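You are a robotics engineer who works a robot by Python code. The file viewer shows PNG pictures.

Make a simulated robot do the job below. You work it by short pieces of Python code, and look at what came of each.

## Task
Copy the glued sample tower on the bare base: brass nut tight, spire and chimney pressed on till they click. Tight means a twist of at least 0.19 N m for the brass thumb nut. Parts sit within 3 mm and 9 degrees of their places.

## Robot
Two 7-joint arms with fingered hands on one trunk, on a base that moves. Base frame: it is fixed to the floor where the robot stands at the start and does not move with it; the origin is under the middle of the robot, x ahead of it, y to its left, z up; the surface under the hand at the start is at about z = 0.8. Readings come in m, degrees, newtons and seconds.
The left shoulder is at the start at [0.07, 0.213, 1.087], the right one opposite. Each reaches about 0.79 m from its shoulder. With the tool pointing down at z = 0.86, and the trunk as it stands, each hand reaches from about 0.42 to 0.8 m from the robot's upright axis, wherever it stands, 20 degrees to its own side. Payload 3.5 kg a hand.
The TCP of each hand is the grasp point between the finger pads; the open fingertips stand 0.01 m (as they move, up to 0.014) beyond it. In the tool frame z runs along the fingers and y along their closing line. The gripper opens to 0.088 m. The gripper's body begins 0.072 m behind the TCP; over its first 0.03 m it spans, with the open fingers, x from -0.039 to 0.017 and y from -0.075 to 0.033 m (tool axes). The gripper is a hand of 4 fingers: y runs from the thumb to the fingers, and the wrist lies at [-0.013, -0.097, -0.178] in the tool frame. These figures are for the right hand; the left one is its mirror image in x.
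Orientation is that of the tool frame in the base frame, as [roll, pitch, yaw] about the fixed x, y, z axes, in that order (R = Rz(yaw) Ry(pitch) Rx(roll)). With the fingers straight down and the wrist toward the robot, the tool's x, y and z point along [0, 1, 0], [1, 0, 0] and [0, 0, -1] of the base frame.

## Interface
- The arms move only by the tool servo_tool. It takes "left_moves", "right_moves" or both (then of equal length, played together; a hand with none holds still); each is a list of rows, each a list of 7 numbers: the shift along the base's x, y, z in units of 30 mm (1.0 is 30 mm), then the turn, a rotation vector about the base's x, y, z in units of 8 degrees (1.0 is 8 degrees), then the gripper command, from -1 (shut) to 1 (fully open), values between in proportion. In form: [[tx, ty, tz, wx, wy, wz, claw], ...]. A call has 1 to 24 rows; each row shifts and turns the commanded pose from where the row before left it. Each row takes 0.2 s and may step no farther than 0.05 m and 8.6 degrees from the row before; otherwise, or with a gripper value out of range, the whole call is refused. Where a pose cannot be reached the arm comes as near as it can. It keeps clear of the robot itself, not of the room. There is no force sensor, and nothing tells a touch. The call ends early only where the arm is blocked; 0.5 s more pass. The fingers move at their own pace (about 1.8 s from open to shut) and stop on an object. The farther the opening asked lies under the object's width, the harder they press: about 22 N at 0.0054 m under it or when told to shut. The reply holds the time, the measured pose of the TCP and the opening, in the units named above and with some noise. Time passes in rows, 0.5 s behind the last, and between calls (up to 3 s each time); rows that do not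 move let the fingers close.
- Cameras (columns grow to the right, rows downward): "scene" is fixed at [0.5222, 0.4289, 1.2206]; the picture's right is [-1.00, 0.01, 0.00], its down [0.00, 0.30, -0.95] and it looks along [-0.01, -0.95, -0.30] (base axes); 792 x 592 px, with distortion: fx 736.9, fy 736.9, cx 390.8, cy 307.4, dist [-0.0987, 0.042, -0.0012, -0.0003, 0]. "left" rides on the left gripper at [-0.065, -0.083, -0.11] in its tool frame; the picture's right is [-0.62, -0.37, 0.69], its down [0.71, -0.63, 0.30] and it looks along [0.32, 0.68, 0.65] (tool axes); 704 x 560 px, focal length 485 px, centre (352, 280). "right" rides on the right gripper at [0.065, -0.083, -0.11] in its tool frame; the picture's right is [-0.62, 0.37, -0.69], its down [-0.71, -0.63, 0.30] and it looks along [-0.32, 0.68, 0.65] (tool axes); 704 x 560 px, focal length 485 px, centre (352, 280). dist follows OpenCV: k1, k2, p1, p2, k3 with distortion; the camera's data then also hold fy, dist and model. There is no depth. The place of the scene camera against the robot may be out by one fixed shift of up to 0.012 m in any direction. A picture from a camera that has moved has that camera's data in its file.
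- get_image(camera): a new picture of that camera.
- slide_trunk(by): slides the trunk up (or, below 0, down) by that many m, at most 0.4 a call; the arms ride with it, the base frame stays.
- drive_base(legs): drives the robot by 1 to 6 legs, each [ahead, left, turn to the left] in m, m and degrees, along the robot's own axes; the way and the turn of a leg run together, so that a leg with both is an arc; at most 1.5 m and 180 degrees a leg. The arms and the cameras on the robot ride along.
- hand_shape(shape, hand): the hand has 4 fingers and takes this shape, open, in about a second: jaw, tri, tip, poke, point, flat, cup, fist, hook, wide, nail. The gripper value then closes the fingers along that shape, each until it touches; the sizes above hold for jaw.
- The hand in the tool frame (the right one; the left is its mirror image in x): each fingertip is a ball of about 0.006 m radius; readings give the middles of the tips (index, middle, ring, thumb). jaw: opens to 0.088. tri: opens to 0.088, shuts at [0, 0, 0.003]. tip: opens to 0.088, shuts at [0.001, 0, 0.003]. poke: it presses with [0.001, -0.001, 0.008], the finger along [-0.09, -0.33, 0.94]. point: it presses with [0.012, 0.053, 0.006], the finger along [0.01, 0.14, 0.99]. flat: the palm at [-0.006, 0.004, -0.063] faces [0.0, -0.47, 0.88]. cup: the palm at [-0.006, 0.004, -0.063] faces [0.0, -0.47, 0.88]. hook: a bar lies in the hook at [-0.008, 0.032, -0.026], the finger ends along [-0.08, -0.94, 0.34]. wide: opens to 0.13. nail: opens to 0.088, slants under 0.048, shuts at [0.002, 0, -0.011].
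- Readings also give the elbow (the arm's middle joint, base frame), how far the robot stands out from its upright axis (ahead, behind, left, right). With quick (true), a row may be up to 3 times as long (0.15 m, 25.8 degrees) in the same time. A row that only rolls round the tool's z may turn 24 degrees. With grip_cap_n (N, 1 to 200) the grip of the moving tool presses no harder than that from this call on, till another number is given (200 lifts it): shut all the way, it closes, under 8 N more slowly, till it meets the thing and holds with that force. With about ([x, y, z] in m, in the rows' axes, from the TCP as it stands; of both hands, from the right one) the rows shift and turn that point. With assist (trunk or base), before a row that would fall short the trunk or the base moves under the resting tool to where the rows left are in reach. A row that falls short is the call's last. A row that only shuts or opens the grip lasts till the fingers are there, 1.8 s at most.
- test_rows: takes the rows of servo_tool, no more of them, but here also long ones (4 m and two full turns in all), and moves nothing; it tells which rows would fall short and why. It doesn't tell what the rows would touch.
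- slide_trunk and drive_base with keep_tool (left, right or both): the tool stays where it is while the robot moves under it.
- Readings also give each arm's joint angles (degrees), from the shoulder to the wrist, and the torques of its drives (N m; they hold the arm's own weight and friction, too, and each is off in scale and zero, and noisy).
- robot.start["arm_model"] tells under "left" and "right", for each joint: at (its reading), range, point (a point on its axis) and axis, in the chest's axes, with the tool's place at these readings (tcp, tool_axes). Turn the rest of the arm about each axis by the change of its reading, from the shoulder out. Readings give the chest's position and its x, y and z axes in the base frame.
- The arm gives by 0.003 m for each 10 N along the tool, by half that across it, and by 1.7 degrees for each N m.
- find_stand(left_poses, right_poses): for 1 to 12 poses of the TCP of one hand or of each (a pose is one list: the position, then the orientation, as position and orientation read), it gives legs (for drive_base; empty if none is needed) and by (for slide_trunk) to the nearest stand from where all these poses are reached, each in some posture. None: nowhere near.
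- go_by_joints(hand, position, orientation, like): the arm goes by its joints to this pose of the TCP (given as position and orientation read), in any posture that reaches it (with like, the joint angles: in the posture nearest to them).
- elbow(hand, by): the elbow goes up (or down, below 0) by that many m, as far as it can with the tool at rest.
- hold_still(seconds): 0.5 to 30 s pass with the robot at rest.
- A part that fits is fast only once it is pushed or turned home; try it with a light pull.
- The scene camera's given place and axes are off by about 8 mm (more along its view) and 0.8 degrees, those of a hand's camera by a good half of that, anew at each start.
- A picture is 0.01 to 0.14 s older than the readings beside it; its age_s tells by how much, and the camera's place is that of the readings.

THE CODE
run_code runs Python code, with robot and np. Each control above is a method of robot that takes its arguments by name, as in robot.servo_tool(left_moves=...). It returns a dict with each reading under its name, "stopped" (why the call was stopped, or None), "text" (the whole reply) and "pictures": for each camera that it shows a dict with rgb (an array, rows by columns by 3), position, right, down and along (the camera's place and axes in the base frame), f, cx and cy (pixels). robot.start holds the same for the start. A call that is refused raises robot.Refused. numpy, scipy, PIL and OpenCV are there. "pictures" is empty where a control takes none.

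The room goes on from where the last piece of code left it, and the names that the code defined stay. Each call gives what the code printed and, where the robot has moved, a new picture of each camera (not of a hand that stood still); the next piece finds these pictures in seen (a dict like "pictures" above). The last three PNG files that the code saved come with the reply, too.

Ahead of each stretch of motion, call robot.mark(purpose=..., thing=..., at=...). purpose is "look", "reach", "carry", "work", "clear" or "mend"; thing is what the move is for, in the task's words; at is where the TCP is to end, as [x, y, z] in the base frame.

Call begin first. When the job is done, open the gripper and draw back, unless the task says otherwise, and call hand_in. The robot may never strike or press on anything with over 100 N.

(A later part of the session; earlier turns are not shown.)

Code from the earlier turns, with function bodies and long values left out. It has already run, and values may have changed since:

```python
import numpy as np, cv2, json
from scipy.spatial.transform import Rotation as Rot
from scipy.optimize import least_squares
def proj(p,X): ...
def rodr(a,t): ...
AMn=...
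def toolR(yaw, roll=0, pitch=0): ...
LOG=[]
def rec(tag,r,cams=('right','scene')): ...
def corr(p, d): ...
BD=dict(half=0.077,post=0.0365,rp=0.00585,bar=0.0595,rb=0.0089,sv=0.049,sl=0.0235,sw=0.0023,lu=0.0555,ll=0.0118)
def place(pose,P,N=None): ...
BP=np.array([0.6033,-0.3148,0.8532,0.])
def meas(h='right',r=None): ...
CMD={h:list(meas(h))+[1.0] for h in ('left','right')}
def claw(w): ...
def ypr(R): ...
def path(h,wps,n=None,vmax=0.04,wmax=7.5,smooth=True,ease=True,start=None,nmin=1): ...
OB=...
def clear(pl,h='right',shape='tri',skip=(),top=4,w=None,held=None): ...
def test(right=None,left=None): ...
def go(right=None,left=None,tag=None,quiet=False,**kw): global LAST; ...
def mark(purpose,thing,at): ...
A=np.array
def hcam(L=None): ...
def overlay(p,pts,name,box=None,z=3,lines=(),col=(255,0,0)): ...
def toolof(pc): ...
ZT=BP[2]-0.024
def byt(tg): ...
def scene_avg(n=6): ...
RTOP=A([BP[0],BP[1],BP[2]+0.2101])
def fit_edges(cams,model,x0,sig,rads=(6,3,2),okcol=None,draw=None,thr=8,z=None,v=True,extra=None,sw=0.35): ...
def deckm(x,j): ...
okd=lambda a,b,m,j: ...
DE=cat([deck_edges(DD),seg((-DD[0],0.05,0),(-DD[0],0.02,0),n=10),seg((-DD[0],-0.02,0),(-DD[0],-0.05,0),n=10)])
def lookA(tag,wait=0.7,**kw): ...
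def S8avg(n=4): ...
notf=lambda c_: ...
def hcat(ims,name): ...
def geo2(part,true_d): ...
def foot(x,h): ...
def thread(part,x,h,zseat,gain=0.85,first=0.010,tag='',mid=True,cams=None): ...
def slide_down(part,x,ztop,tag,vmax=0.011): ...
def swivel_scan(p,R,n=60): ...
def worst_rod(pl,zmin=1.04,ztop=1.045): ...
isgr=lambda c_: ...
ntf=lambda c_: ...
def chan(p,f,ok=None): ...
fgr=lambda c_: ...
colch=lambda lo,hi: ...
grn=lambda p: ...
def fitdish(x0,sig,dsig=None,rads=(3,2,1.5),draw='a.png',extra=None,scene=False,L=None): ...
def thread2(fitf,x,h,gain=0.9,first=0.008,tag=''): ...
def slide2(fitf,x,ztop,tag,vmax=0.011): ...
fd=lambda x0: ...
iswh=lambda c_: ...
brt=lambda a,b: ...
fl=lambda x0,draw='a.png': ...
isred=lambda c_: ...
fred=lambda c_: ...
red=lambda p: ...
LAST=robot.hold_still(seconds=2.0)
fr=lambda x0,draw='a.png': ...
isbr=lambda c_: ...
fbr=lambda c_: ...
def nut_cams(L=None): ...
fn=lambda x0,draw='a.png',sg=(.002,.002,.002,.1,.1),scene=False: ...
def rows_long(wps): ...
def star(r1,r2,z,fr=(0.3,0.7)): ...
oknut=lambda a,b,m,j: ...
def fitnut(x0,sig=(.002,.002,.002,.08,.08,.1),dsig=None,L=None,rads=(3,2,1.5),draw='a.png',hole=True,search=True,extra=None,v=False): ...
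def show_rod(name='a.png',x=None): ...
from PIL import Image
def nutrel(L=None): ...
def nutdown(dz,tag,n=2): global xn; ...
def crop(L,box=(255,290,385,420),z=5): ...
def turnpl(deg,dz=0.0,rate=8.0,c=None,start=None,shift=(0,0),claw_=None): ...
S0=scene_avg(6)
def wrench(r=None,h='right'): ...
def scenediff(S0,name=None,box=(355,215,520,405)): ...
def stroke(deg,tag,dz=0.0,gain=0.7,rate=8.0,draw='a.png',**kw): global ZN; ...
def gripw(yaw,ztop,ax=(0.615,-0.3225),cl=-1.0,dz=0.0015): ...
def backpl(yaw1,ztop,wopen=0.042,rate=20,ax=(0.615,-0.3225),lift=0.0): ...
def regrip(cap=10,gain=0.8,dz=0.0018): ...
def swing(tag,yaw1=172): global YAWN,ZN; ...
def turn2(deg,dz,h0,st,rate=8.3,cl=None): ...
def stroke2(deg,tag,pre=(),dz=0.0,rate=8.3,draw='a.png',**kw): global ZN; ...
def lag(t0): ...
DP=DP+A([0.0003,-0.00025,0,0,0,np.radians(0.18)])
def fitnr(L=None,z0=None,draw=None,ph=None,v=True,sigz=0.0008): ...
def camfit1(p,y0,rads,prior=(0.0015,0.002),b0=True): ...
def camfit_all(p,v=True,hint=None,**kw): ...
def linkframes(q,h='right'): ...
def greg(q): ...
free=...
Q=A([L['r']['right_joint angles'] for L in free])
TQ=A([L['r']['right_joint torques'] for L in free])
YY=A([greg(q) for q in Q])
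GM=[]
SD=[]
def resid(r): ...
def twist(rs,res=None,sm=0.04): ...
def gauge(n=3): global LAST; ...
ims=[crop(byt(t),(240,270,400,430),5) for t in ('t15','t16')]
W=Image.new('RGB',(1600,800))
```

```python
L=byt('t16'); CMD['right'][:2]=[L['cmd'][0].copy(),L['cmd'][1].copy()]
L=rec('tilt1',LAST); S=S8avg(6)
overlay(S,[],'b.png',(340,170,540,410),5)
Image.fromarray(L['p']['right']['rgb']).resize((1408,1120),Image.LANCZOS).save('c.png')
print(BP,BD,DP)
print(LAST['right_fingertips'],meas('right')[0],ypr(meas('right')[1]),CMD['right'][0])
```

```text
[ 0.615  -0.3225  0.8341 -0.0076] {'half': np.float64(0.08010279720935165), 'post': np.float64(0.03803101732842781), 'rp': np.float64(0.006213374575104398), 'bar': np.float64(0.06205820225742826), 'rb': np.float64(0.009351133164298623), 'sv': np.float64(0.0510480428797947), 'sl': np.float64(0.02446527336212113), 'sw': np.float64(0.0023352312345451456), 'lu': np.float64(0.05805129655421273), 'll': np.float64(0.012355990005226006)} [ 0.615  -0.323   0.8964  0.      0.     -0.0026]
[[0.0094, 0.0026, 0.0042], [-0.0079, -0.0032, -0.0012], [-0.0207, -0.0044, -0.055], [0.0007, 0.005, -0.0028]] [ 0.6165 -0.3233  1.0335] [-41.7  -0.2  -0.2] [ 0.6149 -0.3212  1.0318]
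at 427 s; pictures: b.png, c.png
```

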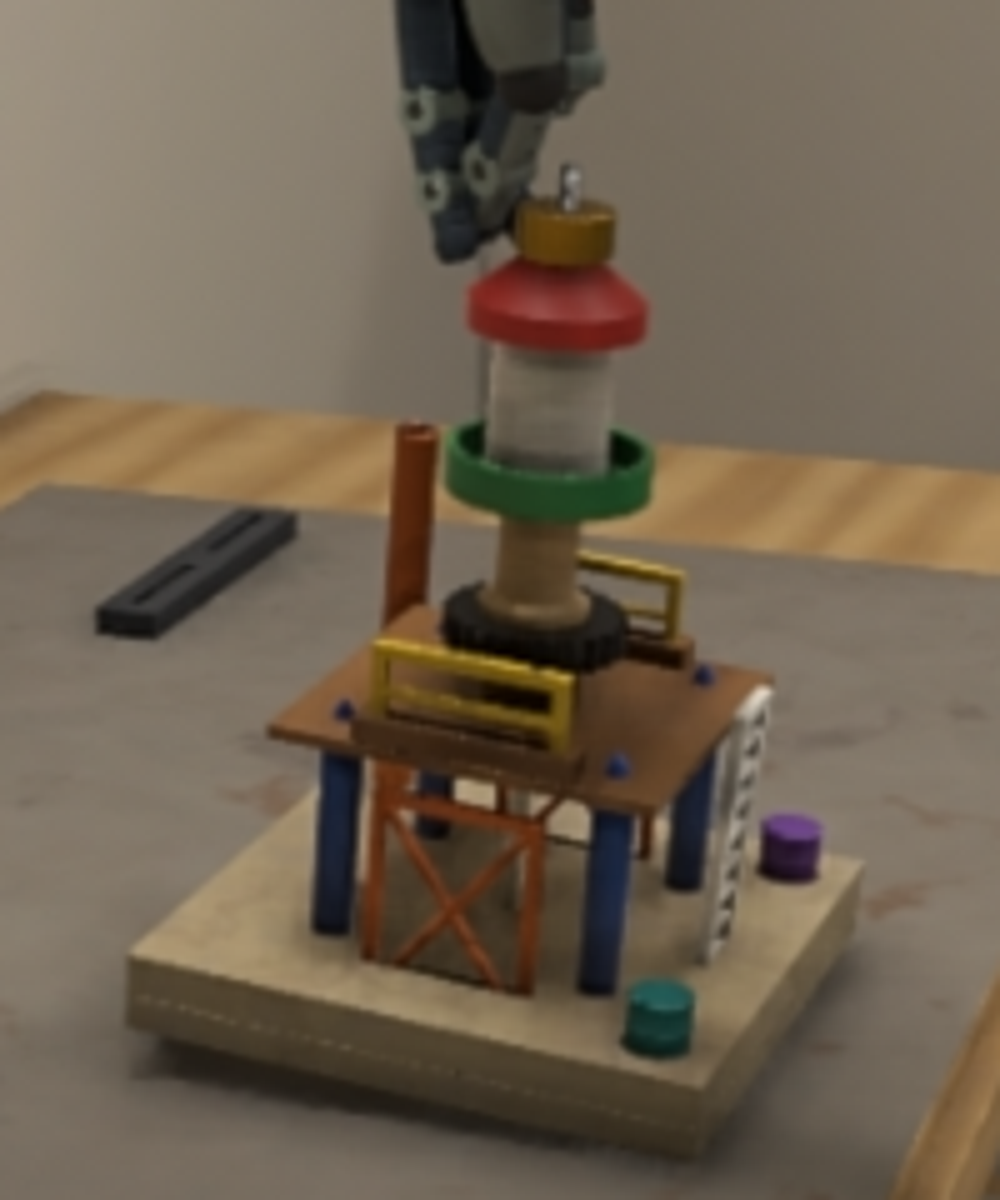

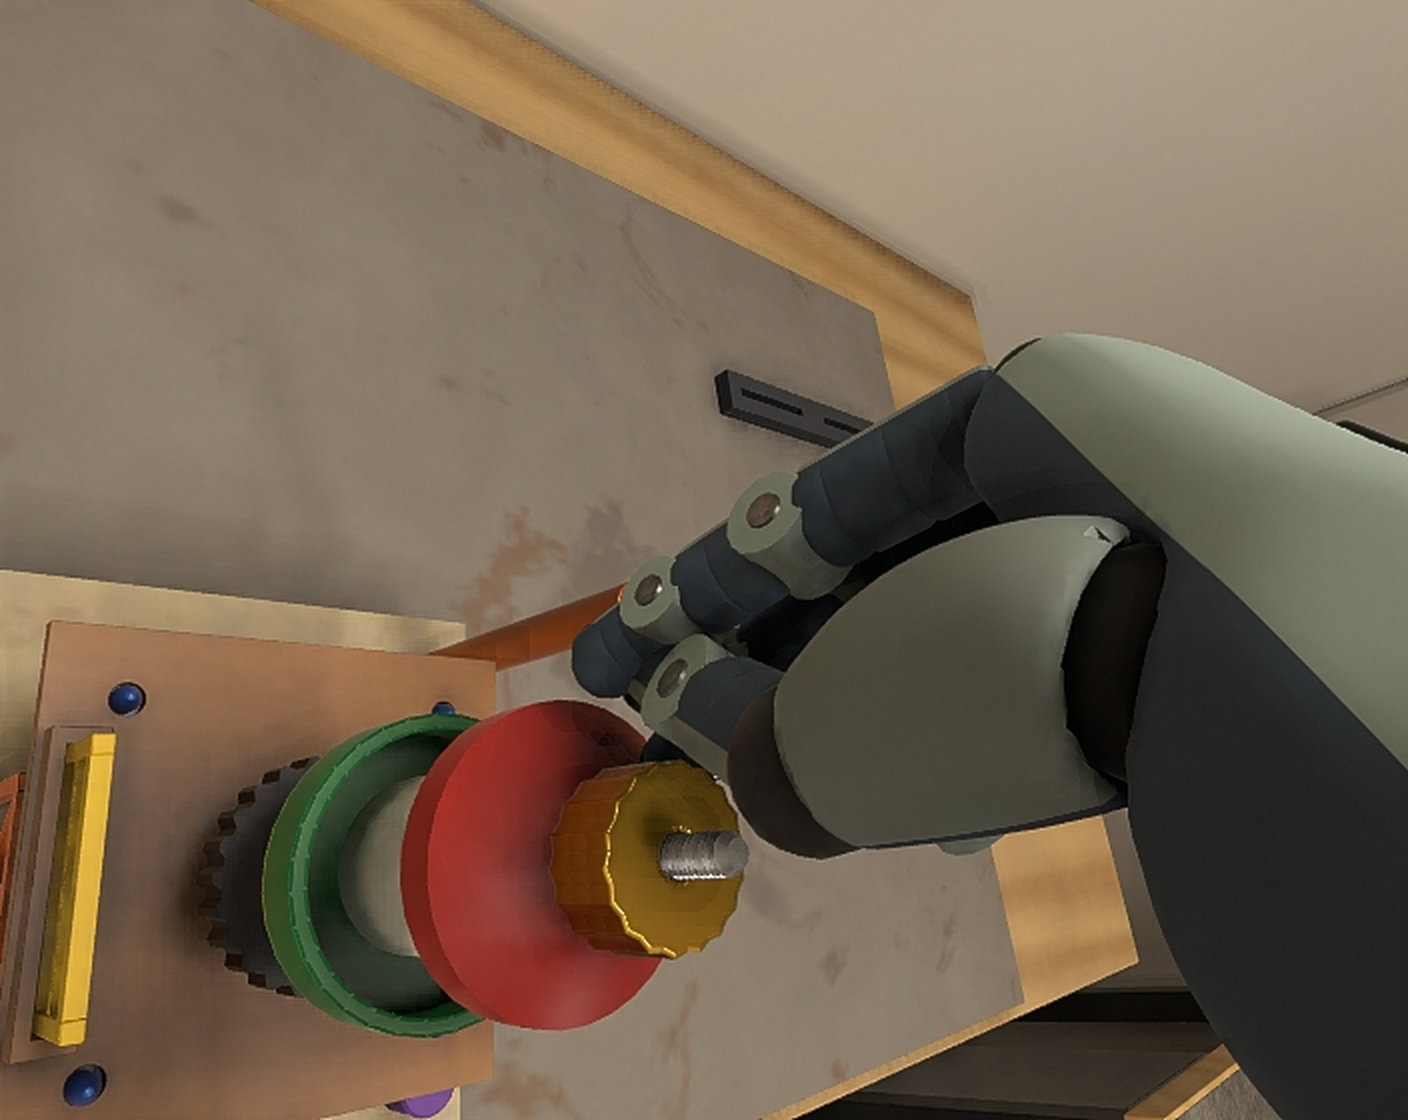

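```python
L=LOG[-1]; p=hcam(L)
E0=A([BP[0]-0.0801,BP[1],ZT])
def rig(y): 
    R=Rot.from_rotvec(y[3:6]).as_matrix(); return R,E0+y[:3]-R@E0
Xd,Td=deckm(DP,0); keep=~((np.abs(DE[0][:,1])>0.0435)&(np.abs(DE[0][:,1])<0.0505)&(np.abs(DE[0][:,0])<0.029)&(DE[0][:,2]>0.003))
def mdl(y,j):
    R,t=rig(y); return Xd[keep]@R.T+t,Td[keep]@R.T
# coarse: rod top and nut from the picture
rt_uv=A([731/2,851/2]); 
def res0(y):
    R,t=rig(y); pts=A([RTOP,[DP[0]+0.038,DP[1]+0.038,DP[2]+0.008],[DP[0]-0.038,DP[1]+0.038,DP[2]+0.008]])@R.T+t
    return np.r_[(proj(p,pts)-A([rt_uv,[126/2,698/2],[84/2,1085/2]])).ravel()/1.5,y[:2]/0.003,y[2]/0.0003,y[3]/0.005,y[5]/0.05]
y=least_squares(res0,[0,0,0,0,-0.08,0]).x; print((y[:3]*1000).round(1),np.degrees(y[3:]).round(2),res0(y).round(1))
y=fit_edges([p],mdl,y,[.003,.003,.001,.005,.02,.03],rads=(6,3,2),okcol=okd,draw='a.png',extra=lambda y:(proj(p,(rig(y)[0]@RTOP+rig(y)[1])[None])[0]-rt_uv)/1.0)
print((y[:3]*1000).round(1),np.degrees(y[3:]).round(2))
R,t=rig(y); nutc=R@A([RTOP[0],RTOP[1],1.027])+t; tp,tR=toolof(p); print('nut centre',nutc,'in tool',(tR.T@(nutc-tp)*1000).round(1),'tips T',[(tp+tR@A(f)).round(4) for f in LAST['right_fingertips']])
YT=y
```

```text
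[-2.5  3.1 -0.3] [-0.7  -4.21 -2.39] [ 1.6 -0.8 -0.5 -2.1 -0.3  2.2 -0.8  1.  -1.1 -2.4 -0.8]
fit [-0.0034 -0.0006  0.0006 -0.0327 -0.071  -0.0476] 
 sd*1e3 [0.11 0.14 0.15 1.28 1.2  0.58] n [101] rms 0.34
[-3.4 -0.6  0.6] [-1.87 -4.07 -2.72]
nut centre [ 0.5961 -0.3193  1.0327] in tool [-10.2 -18.4  -1. ] tips T [array([ 0.6248, -0.3188,  1.0275]), array([ 0.609 , -0.3278,  1.0329]), array([ 0.5995, -0.3361,  1.0868]), array([ 0.6208, -0.3268,  1.0345])]
at 427 s; pictures: a.png
```

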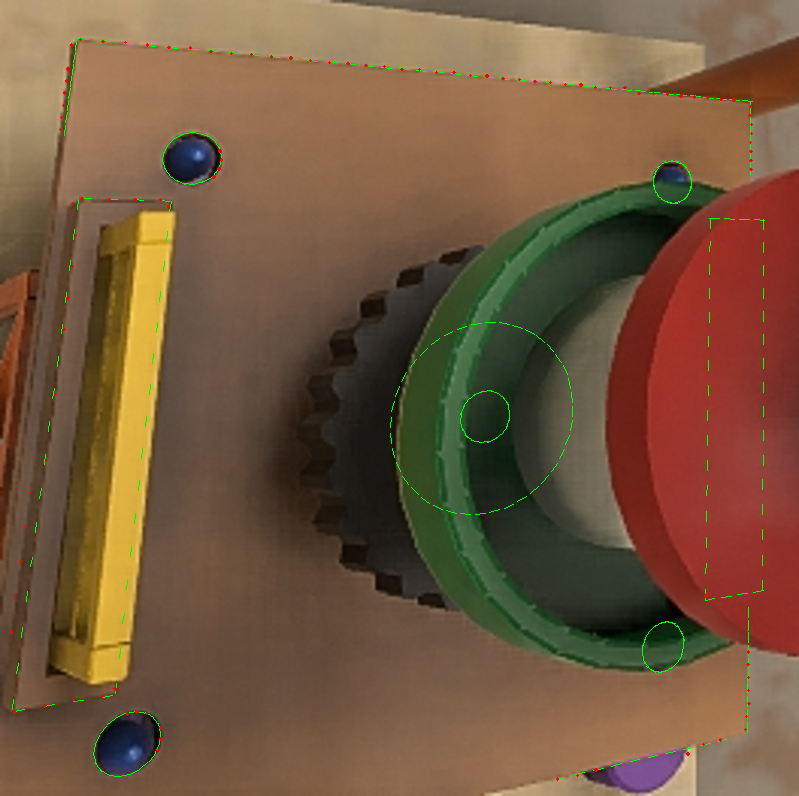

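```python
p0,R0,c0=CMD['right']; tgt=p0+A([0.0195,-0.0062,-0.0052])
mark('mend','tower',tgt)
pl=path('right',[[p0+A([0.0165,-0.0052,-0.0052]),R0,-1],[tgt,R0,-1]],n=10,smooth=False)
print([((q[0]-p0)*1000).round(1) for q in pl])
go(pl)
L=rec('tilt2',LAST); S=S8avg(6); overlay(S,[],'b.png',(340,170,540,410),5); print(LAST['right_fingertips']); print(twist([LAST])[0].round(2)); scenediff(S0);
```

```text
[array([ 1.1, -0.3, -0.3]), array([ 3.2, -1. , -1. ]), array([ 5.4, -1.7, -1.7]), array([ 7.5, -2.4, -2.4]), array([ 9.7, -3.1, -3.1]), array([11.8, -3.7, -3.7]), array([14. , -4.4, -4.4]), array([16.2, -5.1, -5.1]), array([18.4, -5.8, -5.2]), array([19.5, -6.2, -5.2])]
t428.9 right at [ 0.6356 -0.3281  1.0268] ypr [-41.8  -0.2  -0.2] err mm [ 1.2 -0.7  0.2] deg [-0.11 -0.27 -0.39] w 0.0 
  q [158.7, 27.5, 32.0, 115.7, 72.6, -12.2, 23.7] tq [8.96, -4.13, 4.1, -3.56, -0.1, 0.0, 0.07] elb [ 0.369 -0.398  1.329] chest [ 0.1271 -0.1001  1.086 ]
[[0.0094, 0.0031, 0.0033], [-0.0074, -0.0038, -0.0013], [-0.0207, -0.0044, -0.055], [0.0007, 0.005, -0.0028]]
[ 1.01 -2.17  0.3  -0.   -0.01  0.04]
scene shift px (board, top): [(array([ 1.52, -0.21], dtype=float32), 0.959), (array([ 2.74, -0.01], dtype=float32), 0.916)]
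at 429 s; pictures: scene, right, b.png
```

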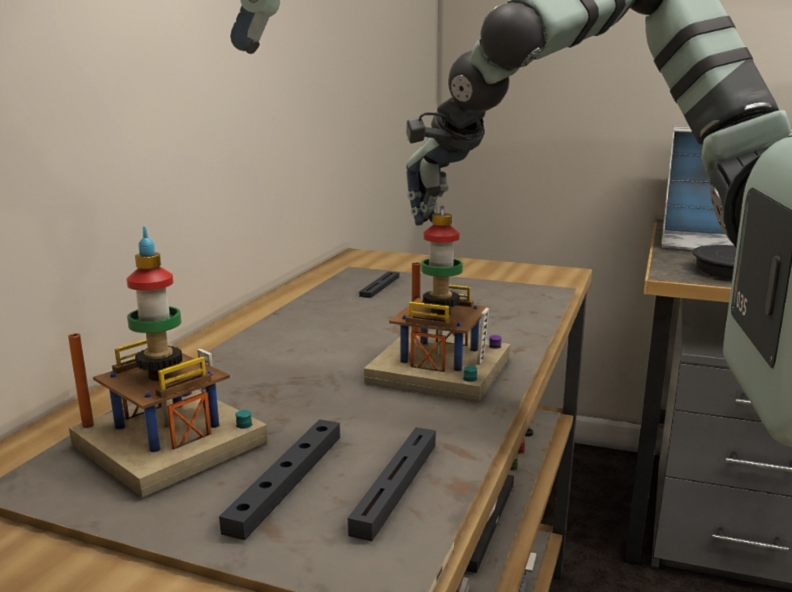

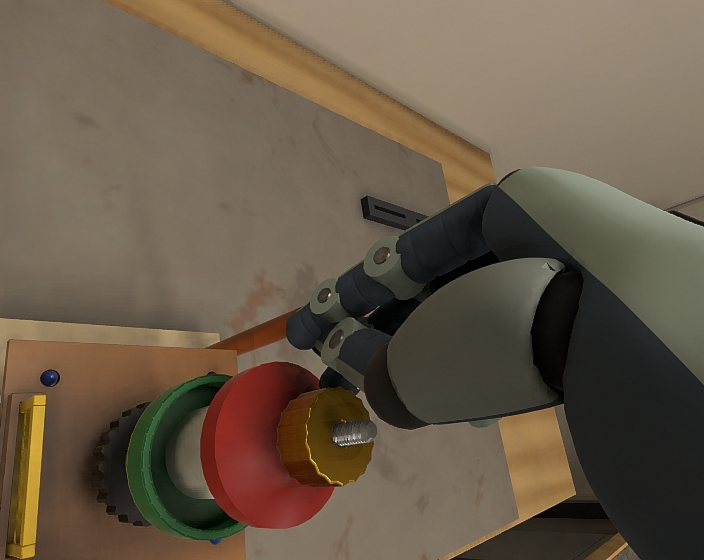

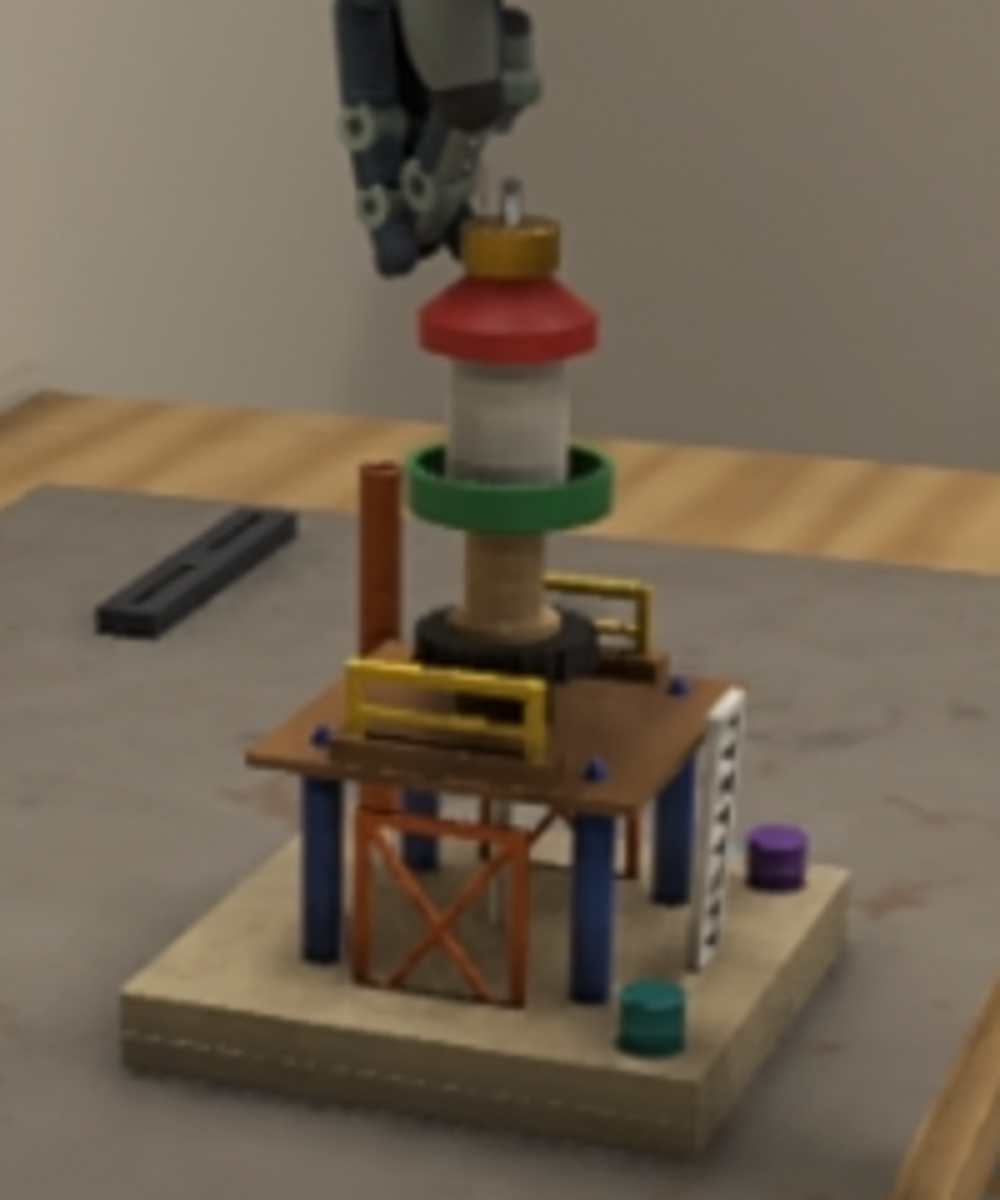

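```python
L=LOG[-1]; p=hcam(L)
def res0(y):
    R,t=rig(y); pts=A([RTOP,[DP[0]+0.038,DP[1]+0.038,DP[2]+0.008]])@R.T+t
    return np.r_[(proj(p,pts)-A([[369.5,430.5],[49.5,377.5]])).ravel()/1.5,(y[:2]-YT[:2])/0.003,y[2]/0.0003,y[3]/0.003,y[4]/0.003,(y[5]-YT[5])/0.01]
y=least_squares(res0,np.r_[YT[:2],0,0,0,YT[5]]).x; print((y[:3]*1000).round(1),np.degrees(y[3:]).round(2),res0(y).round(1))
y=fit_edges([p],mdl,y,[.003,.003,.002,.01,.01,.03],rads=(6,3,2),okcol=okd,draw='a.png',extra=lambda y:(proj(p,(rig(y)[0]@RTOP+rig(y)[1])[None])[0]-A([369.5,430.5]))/1.5)
print((y[:3]*1000).round(1),np.degrees(y[3:]).round(2))
R,t=rig(y); nutc=R@A([RTOP[0],RTOP[1],1.027])+t; tp,tR=toolof(p); print('nut centre',nutc,'in tool',(tR.T@(nutc-tp)*1000).round(1),'tips T',[(tp+tR@A(f)).round(4) for f in LAST['right_fingertips']])
YT2=y
S=S8avg(6)
# board corners in the scene picture, old pose vs new
def boardlines(R,t):
    c=place(BP,A([[1,1,0],[-1,1,0],[-1,-1,0],[1,-1,0],[1,1,0]])*0.0801); b=c-[0,0,0.024]
    return [proj(S,c@R.T+t),proj(S,b[:3]@R.T+t)]+[proj(S,A([c[i],b[i]])@R.T+t) for i in range(3)]
overlay(S,[],'b.png',(355,320,520,405),9,lines=boardlines(*rig(np.r_[y[:2],0,0,0,y[5]])));
```

```text
[-3.2  1.9  0.1] [ 0.09  0.07 -1.88] [-0.9  0.6  1.1 -0.8  0.   0.8  0.3  0.6  0.4  1.5]
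fit [-0.0023 -0.0003 -0.0002 -0.0011 -0.0011 -0.0298] 
 sd*1e3 [0.14 0.23 0.27 2.05 1.64 0.79] n [84] rms 0.24
[-2.3 -0.3 -0.2] [-0.06 -0.07 -1.71]
nut centre [ 0.6124 -0.325   1.0269] in tool [-12.4 -19.6  -0.6] tips T [array([ 0.6438, -0.3239,  1.023 ]), array([ 0.6274, -0.3318,  1.0277]), array([ 0.6181, -0.341 ,  1.0814]), array([ 0.6394, -0.3316,  1.0292])]
at 429 s; pictures: a.png, b.png
```

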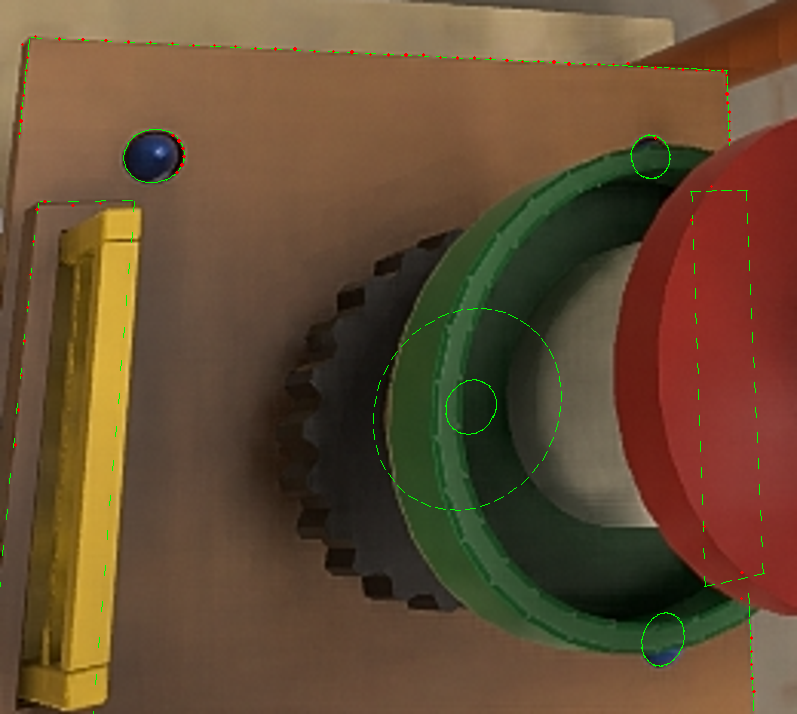

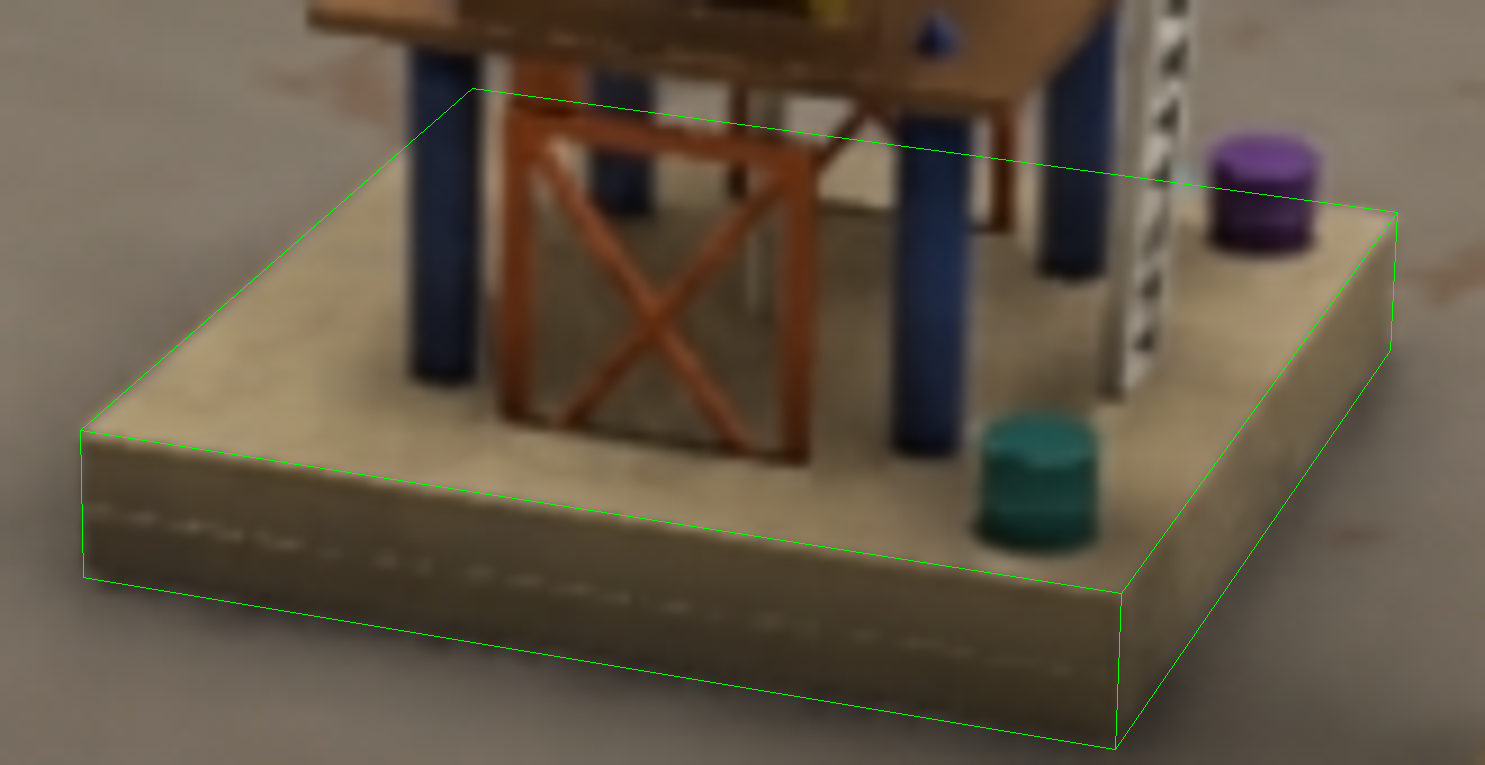

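```python
y=np.r_[YT2[:2],0,0,0,YT2[5]]; R_,t_=rig(y)
OLD=dict(BP=BP.copy(),DP=DP.copy(),RTOP=RTOP.copy(),OB=dict(OB))
BP=np.r_[R_@BP[:3]+t_,BP[3]+np.degrees(y[5])]; DP=np.r_[R_@DP[:3]+t_,0,0,DP[5]+y[5]]; RTOP=R_@RTOP+t_
for k,v in list(OB.items()):
    if abs(v[0]-0.615)<0.085 and abs(v[1]+0.3225)<0.085:
        q=R_@A([v[0],v[1],0])+t_; OB[k]=(q[0],q[1],v[2],v[3])
print(BP,DP,RTOP,sorted(set(k.split('_')[0] for k in OB)))
L=LOG[-1]; p=hcam(L); yy,n,_=camfit_all(p); L['pc']=corr(p,yy[:6]); est=toolof(L['pc']); print(est[0],ypr(est[1]),CMD['right'][0])
ZN=1.033; x=fitnr(draw='a.png'); print('phase in the old frame',round((np.degrees(x[3])-np.degrees(y[5]))%20,1))
S0=scene_avg(6)
for t in ('t12','t13','t14','t15'):
    print(t,byt(t)['r']['right_fingertips'],byt(t)['r']['right_grip_width'],(byt(t)['ht']*1000).round(2))
```

```text
[ 0.6126 -0.3252  0.8341 -1.7173] [ 0.6126 -0.3257  0.8964  0.      0.     -0.0324] [ 0.6126 -0.3252  1.0442] ['brL', 'brR', 'chimney', 'deck', 'dishT', 'gearT', 'hub', 'lad', 'lantT', 'pin', 'postA', 'postB', 'postC', 'postD', 'purple', 'railL', 'railR', 'rod', 'roofT', 'roofU', 'sample', 'samplechim', 'sampledeck', 'spire', 'spoolT', 'teal']
  camfit n 108 score [91, 94, 92, 94, 91, 95] d mm [ 0.06  0.75 -0.09] deg [0.17 0.02 0.09]
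[ 0.6349 -0.3289  1.0263] [-41.76  -0.13  -0.36] [ 0.6344 -0.3274  1.0266]
tilt2 yaw -41.76 axis off mm [-0.8   0.13] nut z 1.03312 phase 12.0 rel hand 13.7 n 21 e 0.14 nut in tool mm [-12.59 -19.69  -6.88]
phase in the old frame 13.7
t12 [[0.007, 0.0147, 0.0031], [-0.0075, 0.0148, 0.0036], [-0.0207, -0.0044, -0.055], [-0.001, -0.016, 0.0023]] 0.0189 [-0.79  0.78 -2.22]
t13 [[0.007, 0.0147, 0.0031], [-0.0075, 0.0148, 0.0036], [-0.0207, -0.0044, -0.055], [-0.001, -0.016, 0.0023]] 0.0189 [-0.93  1.03 -2.04]
t14 [[0.007, 0.0147, 0.0031], [-0.0075, 0.0148, 0.0036], [-0.0207, -0.0044, -0.055], [-0.0016, -0.017, 0.0017]] 0.0184 [-1.    1.06 -1.7 ]
t15 [[0.0077, 0.0131, 0.0038], [-0.0068, 0.0146, 0.0024], [-0.0207, -0.0044, -0.055], [-0.0027, -0.0155, 0.0023]] 0.0153 [-1.32  1.31 -1.24]
at 429 s; pictures: a.png
```

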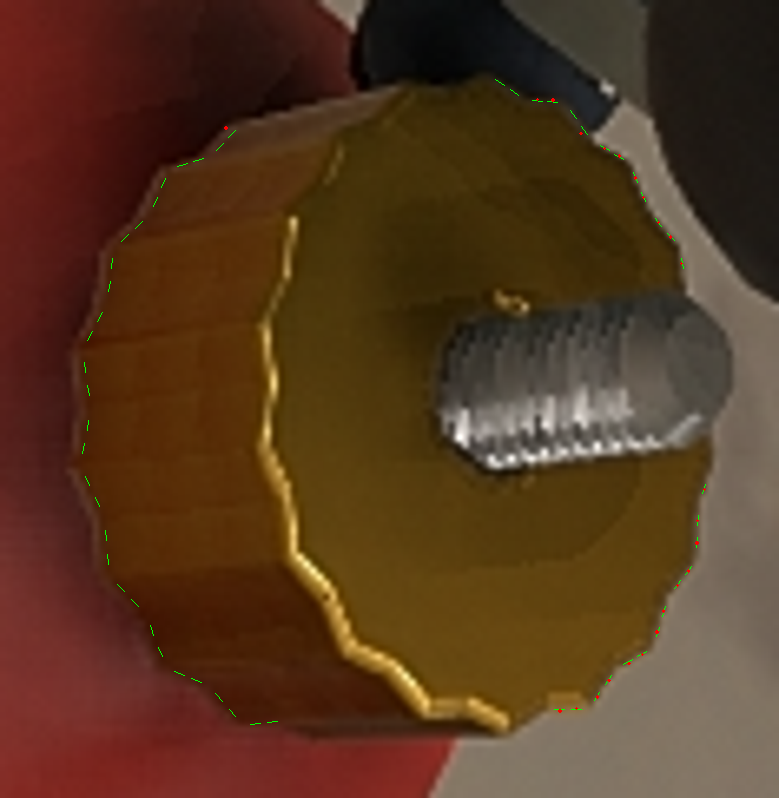

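```python
CMD['right'][:2]=est; p0,R0,_=CMD['right']
AX=(RTOP[0],RTOP[1]); e=gripw(55,1.033,AX,claw(0.044),dz=0.001)
mark('mend','brass nut',e[0])
wps=[[p0+A([0.005,-0.0025,0.005]),R0,-1],[A([p0[0]+0.003,p0[1]-0.001,1.060]),toolR(-35),-1],[A([AX[0]+0.008,AX[1],1.066]),toolR(-15),claw(0.044)],[A([AX[0],AX[1],1.058]),toolR(35),claw(0.044)],[e[0]+A([0,0,0.004]),toolR(55),claw(0.044)]]
pl=path('right',wps,vmax=0.011,wmax=8)
print([(((q[0]-RTOP)*1000).round(0).tolist(),round(q[2],2)) for q in pl]); test(pl); clear(pl[1:])
```

```text
[([25.0, -5.0, -14.0], -1.0), ([26.0, -6.0, -4.0], -1.0), ([26.0, -5.0, 6.0], -1.0), ([23.0, -4.0, 14.0], -0.96), ([18.0, -3.0, 18.0], -0.57), ([12.0, -1.0, 20.0], -0.19), ([8.0, -0.0, 21.0], 0.0), ([6.0, 0.0, 20.0], 0.0), ([5.0, 0.0, 19.0], 0.0), ([4.0, 0.0, 17.0], 0.0), ([2.0, 0.0, 16.0], 0.0), ([1.0, -0.0, 15.0], 0.0), ([0.0, -0.0, 11.0], 0.0), ([-0.0, -0.0, 5.0], 0.0), ([-1.0, -0.0, -4.0], 0.0), ([-1.0, -0.0, -8.0], 0.0)]
every row is in reach
right fingertips at the last pose, as now bent (base frame): [[0.452, -0.513, 1.034], [0.456, -0.531, 1.038], [0.464, -0.542, 1.092], [0.459, -0.519, 1.039]]
n 15 ik 0.1 q [163.  66.  38. 108.  58. -33. -86.] clear mm: [('roofU', 3, 1, 28), ('rod', 5, 1, 30), ('roofT', 11, 1, 28), ('lantT', 20, 1, 28)]
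at 429 s; pictures: scene
```

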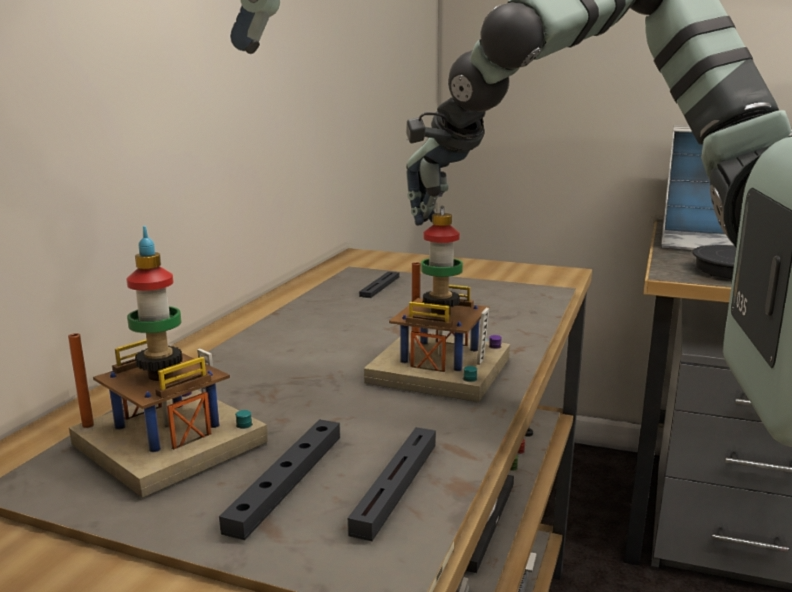

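```python
go(pl[:12],quiet=True,grip_cap_n=16); ft=A(LAST['right_fingertips']); print(ft,LAST['right_grip_width'])
if ft[0,1]>0.024 and ft[1,1]>0.024 and ft[3,1]<-0.024:
    go(pl[12:],quiet=True); L=lookA('m1'); ZN=1.033; x=fitnr(draw='a.png'); S1=scenediff(S0); print(LAST['right_fingertips'])
    S8=dict(S1); S8['rgb']=np.clip(S1['rgb'],0,255).astype(np.uint8); overlay(S8,[],'b.png',(405,185,475,250),13)
```

```text
[[ 0.0072  0.0283  0.0032]
 [-0.0071  0.0283  0.0026]
 [-0.0207 -0.0064 -0.0472]
 [-0.0002 -0.0295  0.0027]] 0.0432
  camfit n 127 score [100, 55, 101, 105, 100, 105] d mm [-0.38  1.06 -0.42] deg [-0.08 -0.06 -0.09]
[m1] pose [ 0.6114 -0.3267  1.0354] [55.16 -0.23  0.7 ] | est-cmd mm [-0.18 -1.11 -0.64] deg [-0.71  0.21  0.16] w 0.0432 q [156.  68.  49. 108.  65. -31. -88.]
m1 yaw 55.16 axis off mm [-0.28  0.45] nut z 1.03314 phase 12.2 rel hand 17.0 n 25 e 0.08 nut in tool mm [0.38 2.15 2.19]
scene shift px (board, top): [(array([-0.13, -0.06], dtype=float32), 0.944), (array([0.02, 0.1 ], dtype=float32), 0.962)]
[[0.0072, 0.0283, 0.0032], [-0.0071, 0.0283, 0.0026], [-0.0207, -0.0064, -0.0472], [-0.0002, -0.0295, 0.0027]]
at 433 s; pictures: scene, right, a.png, b.png
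```

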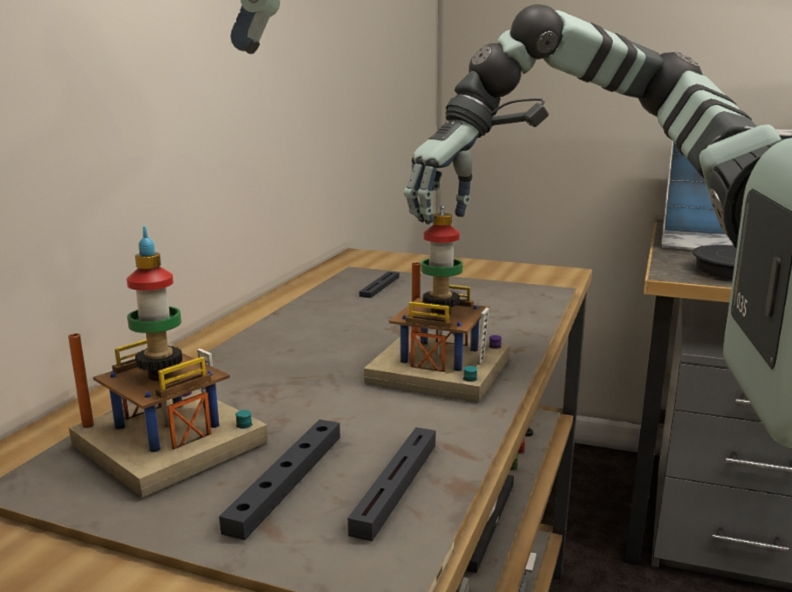

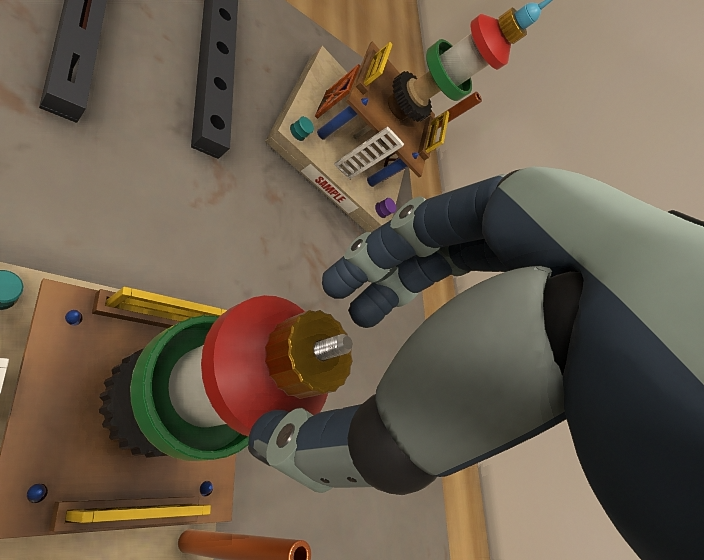

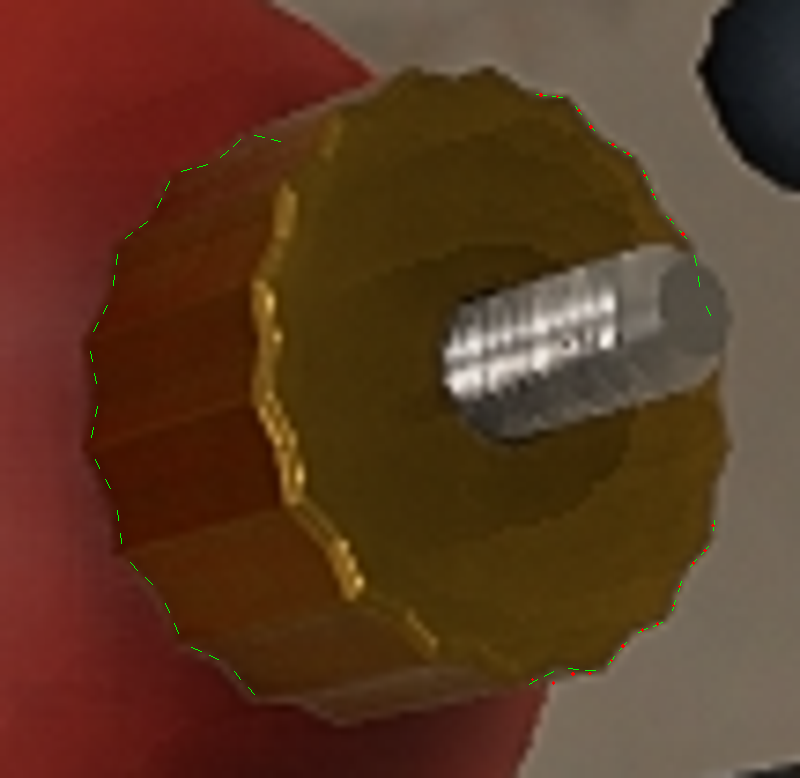

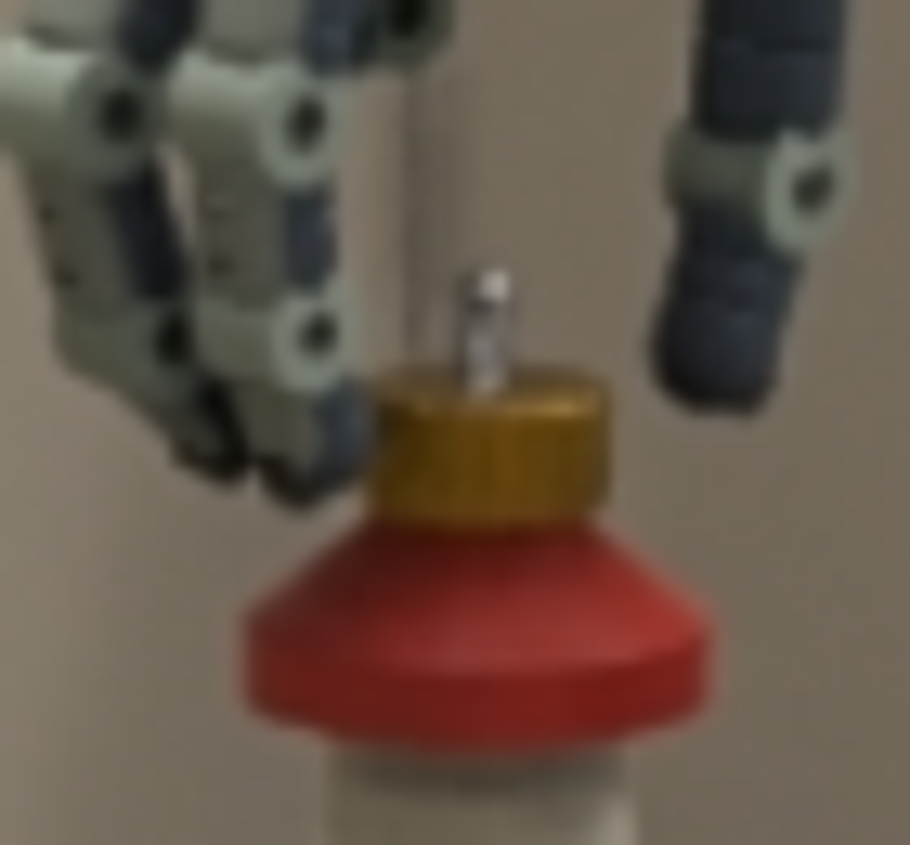

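```python
HT0=A([-0.0006,0.0010])
mark('work','brass nut',[RTOP[0],RTOP[1],1.028])
pre=regrip(dz=0.0050,gain=0.9); pre[1][2]=claw(0.0145)
go(pre,quiet=True,grip_cap_n=18); L=lookA('m2'); x=fitnr(draw='a.png'); print(LAST['right_fingertips']); gauge(2); S1=scenediff(S0)
S8=dict(S1); S8['rgb']=np.clip(S1['rgb'],0,255).astype(np.uint8); overlay(S8,[],'b.png',(405,185,475,250),13);
```

```text
camfit n 125 score [102, 105, 102, 109, 103, 103] d mm [0.7  1.33 0.03] deg [-0.11  0.01 -0.01]
[m2] pose [ 0.6113 -0.3264  1.0287] [55.11 -0.03  0.01] | est-cmd mm [ 0.   -1.02  0.53] deg [-0.02 -0.02 -0.05] w 0.0209 q [156.  69.  49. 109.  64. -30. -88.]
m2 yaw 55.11 axis off mm [-0.18  0.36] nut z 1.03298 phase 12.7 rel hand 17.6 n 12 e 0.1 nut in tool mm [-0.06  1.9  -4.3 ]
[[0.0081, 0.0149, 0.0026], [-0.0065, 0.0161, 0.0012], [-0.021, -0.006, -0.0509], [-0.0005, -0.0153, 0.0028]]
twist 0.005 each [0.04, -0.03] F [ 1.2  1.6 -0.8] res [ 0.18 -0.1   0.59  0.27 -0.42 -0.21  0.06]
scene shift px (board, top): [(array([-0.14, -0.05], dtype=float32), 0.943), (array([-0.05,  0.15], dtype=float32), 0.941)]
at 435 s; pictures: scene, right, a.png, b.png
```

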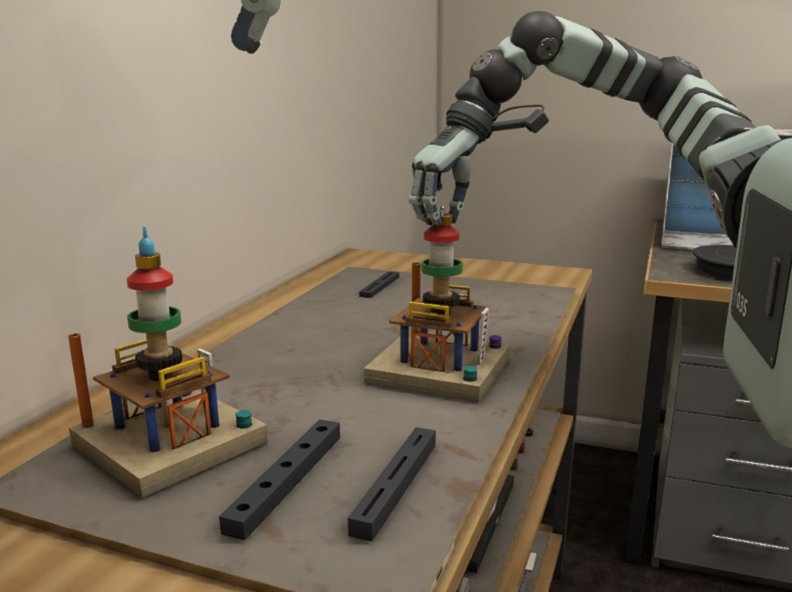

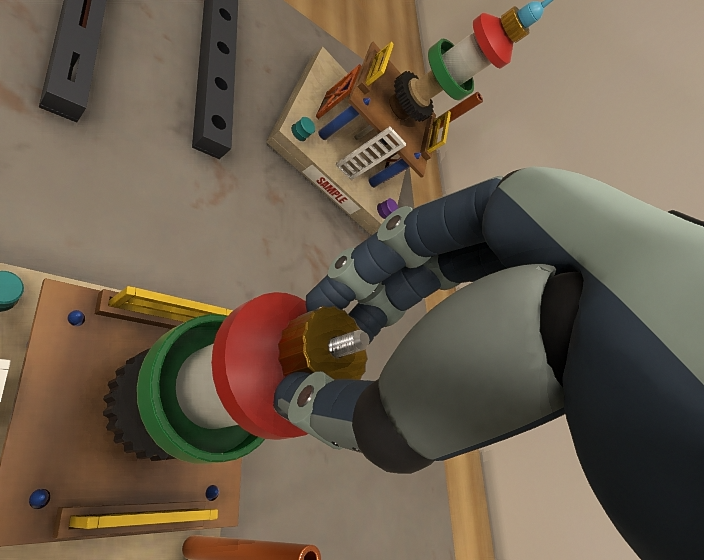

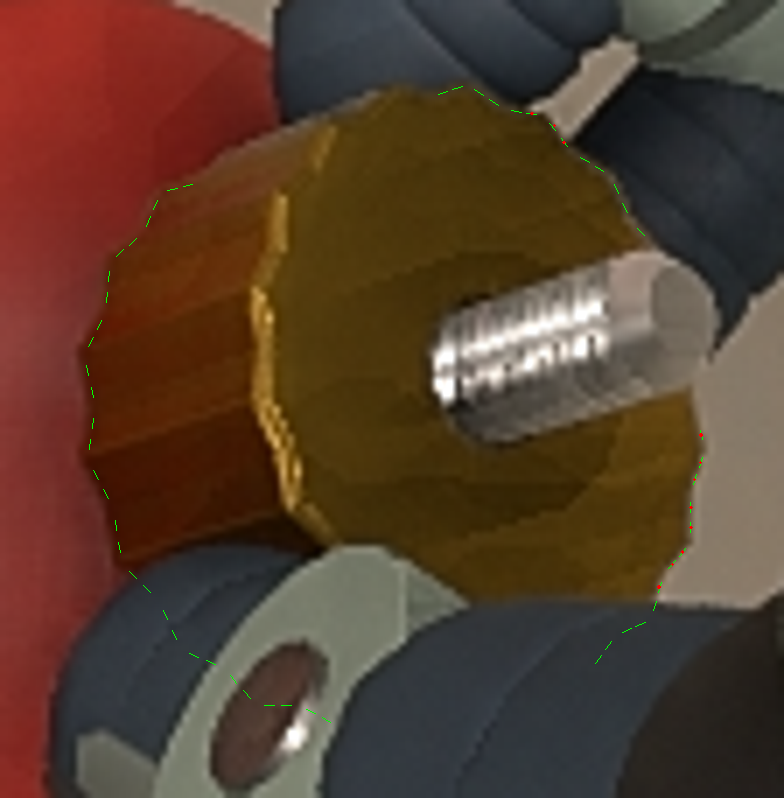

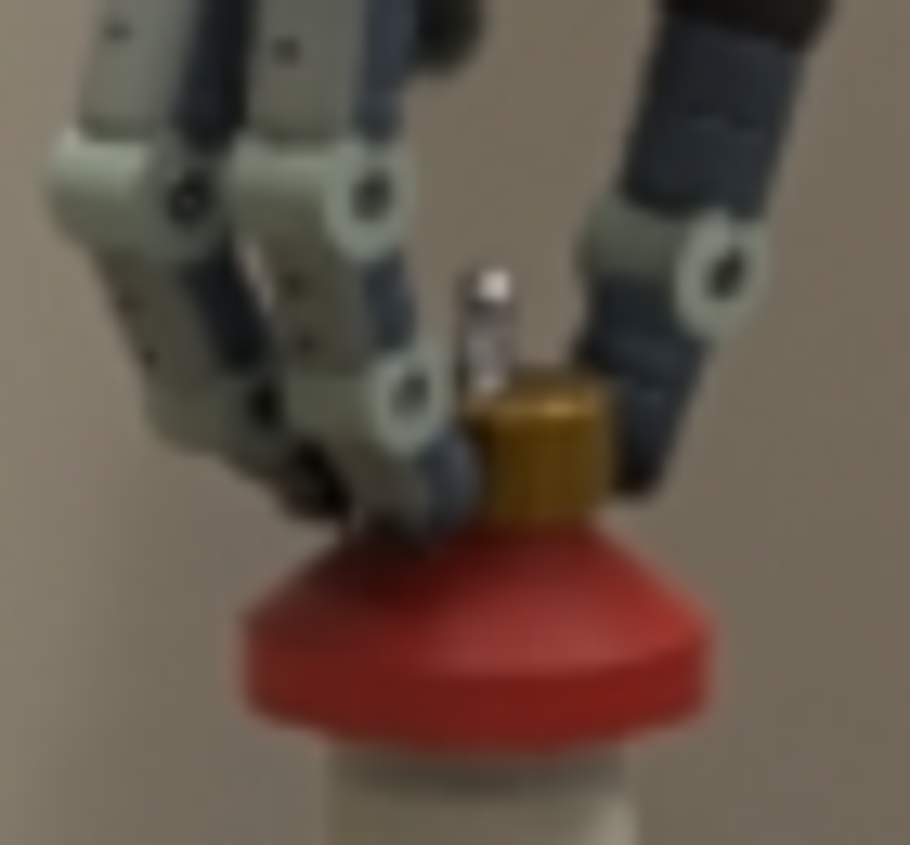

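```python
def tighten(deg,tag,dz=-0.0005,prev=None,**kw):
    P=LOG[-1]
    stroke2(deg,tag,dz=dz,draw='a.png',rate=6,**kw); L=LOG[-1]
    dy=ypr(toolof(L['pc'])[1])[0]-ypr(toolof(P['pc'])[1])[0]; dn=(np.degrees(L['nut'][3]-P['nut'][3]))%20
    print('hand turned',round(dy,1),'nut turned',[round(dn-20*k,1) for k in (0,1,2)]); t=gauge(3)
    ims=[crop(P,(240,270,400,430),5),crop(L,(240,270,400,430),5)]
    W=Image.new('RGB',(1600,800)); [W.paste(im,(800*i,0)) for i,im in enumerate(ims)]; W.save('b.png'); return t
tighten(-24,'m3')
```

```text
camfit n 126 score [111, 112, 112, 111, 110, 91] d mm [ 1.44  1.05 -0.1 ] deg [-0.02  0.04 -0.07]
[m3] pose [ 0.6105 -0.3239  1.0289] [31.46  0.11 -0.34] | est-cmd mm [-0.62  1.25  0.71] deg [ 0.3  -0.22  0.36] w 0.0186 q [158.  70.  50. 118.  68. -15. -61.]
m3 yaw 31.46 axis off mm [0.08 0.36] nut z 1.03309 phase 10.9 rel hand 19.4 n 13 e 0.15 nut in tool mm [-1.99  1.34 -4.2 ]
tq [7.32, -9.1, 5.8, -2.97, -0.99, 0.56, 0.15] tips [[0.0077, 0.0132, 0.0023], [-0.0063, 0.0152, 0.0029], [-0.0213, -0.0029, -0.0553], [-0.0042, -0.0159, 0.002]]
scene shift px (board, top): [(array([-0.16, -0.05], dtype=float32), 0.935), (array([-0.09,  0.11], dtype=float32), 0.947)]
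hand turned -23.6 nut turned [np.float64(18.2), np.float64(-1.8), np.float64(-21.8)]
twist 0.15 each [0.15, 0.16, 0.15] F [-1.8  1.8  0.5] res [-0.14  0.06 -0.1  -0.65 -0.01  0.55  0.08]
at 438 s; pictures: scene, right, a.png, b.png
```

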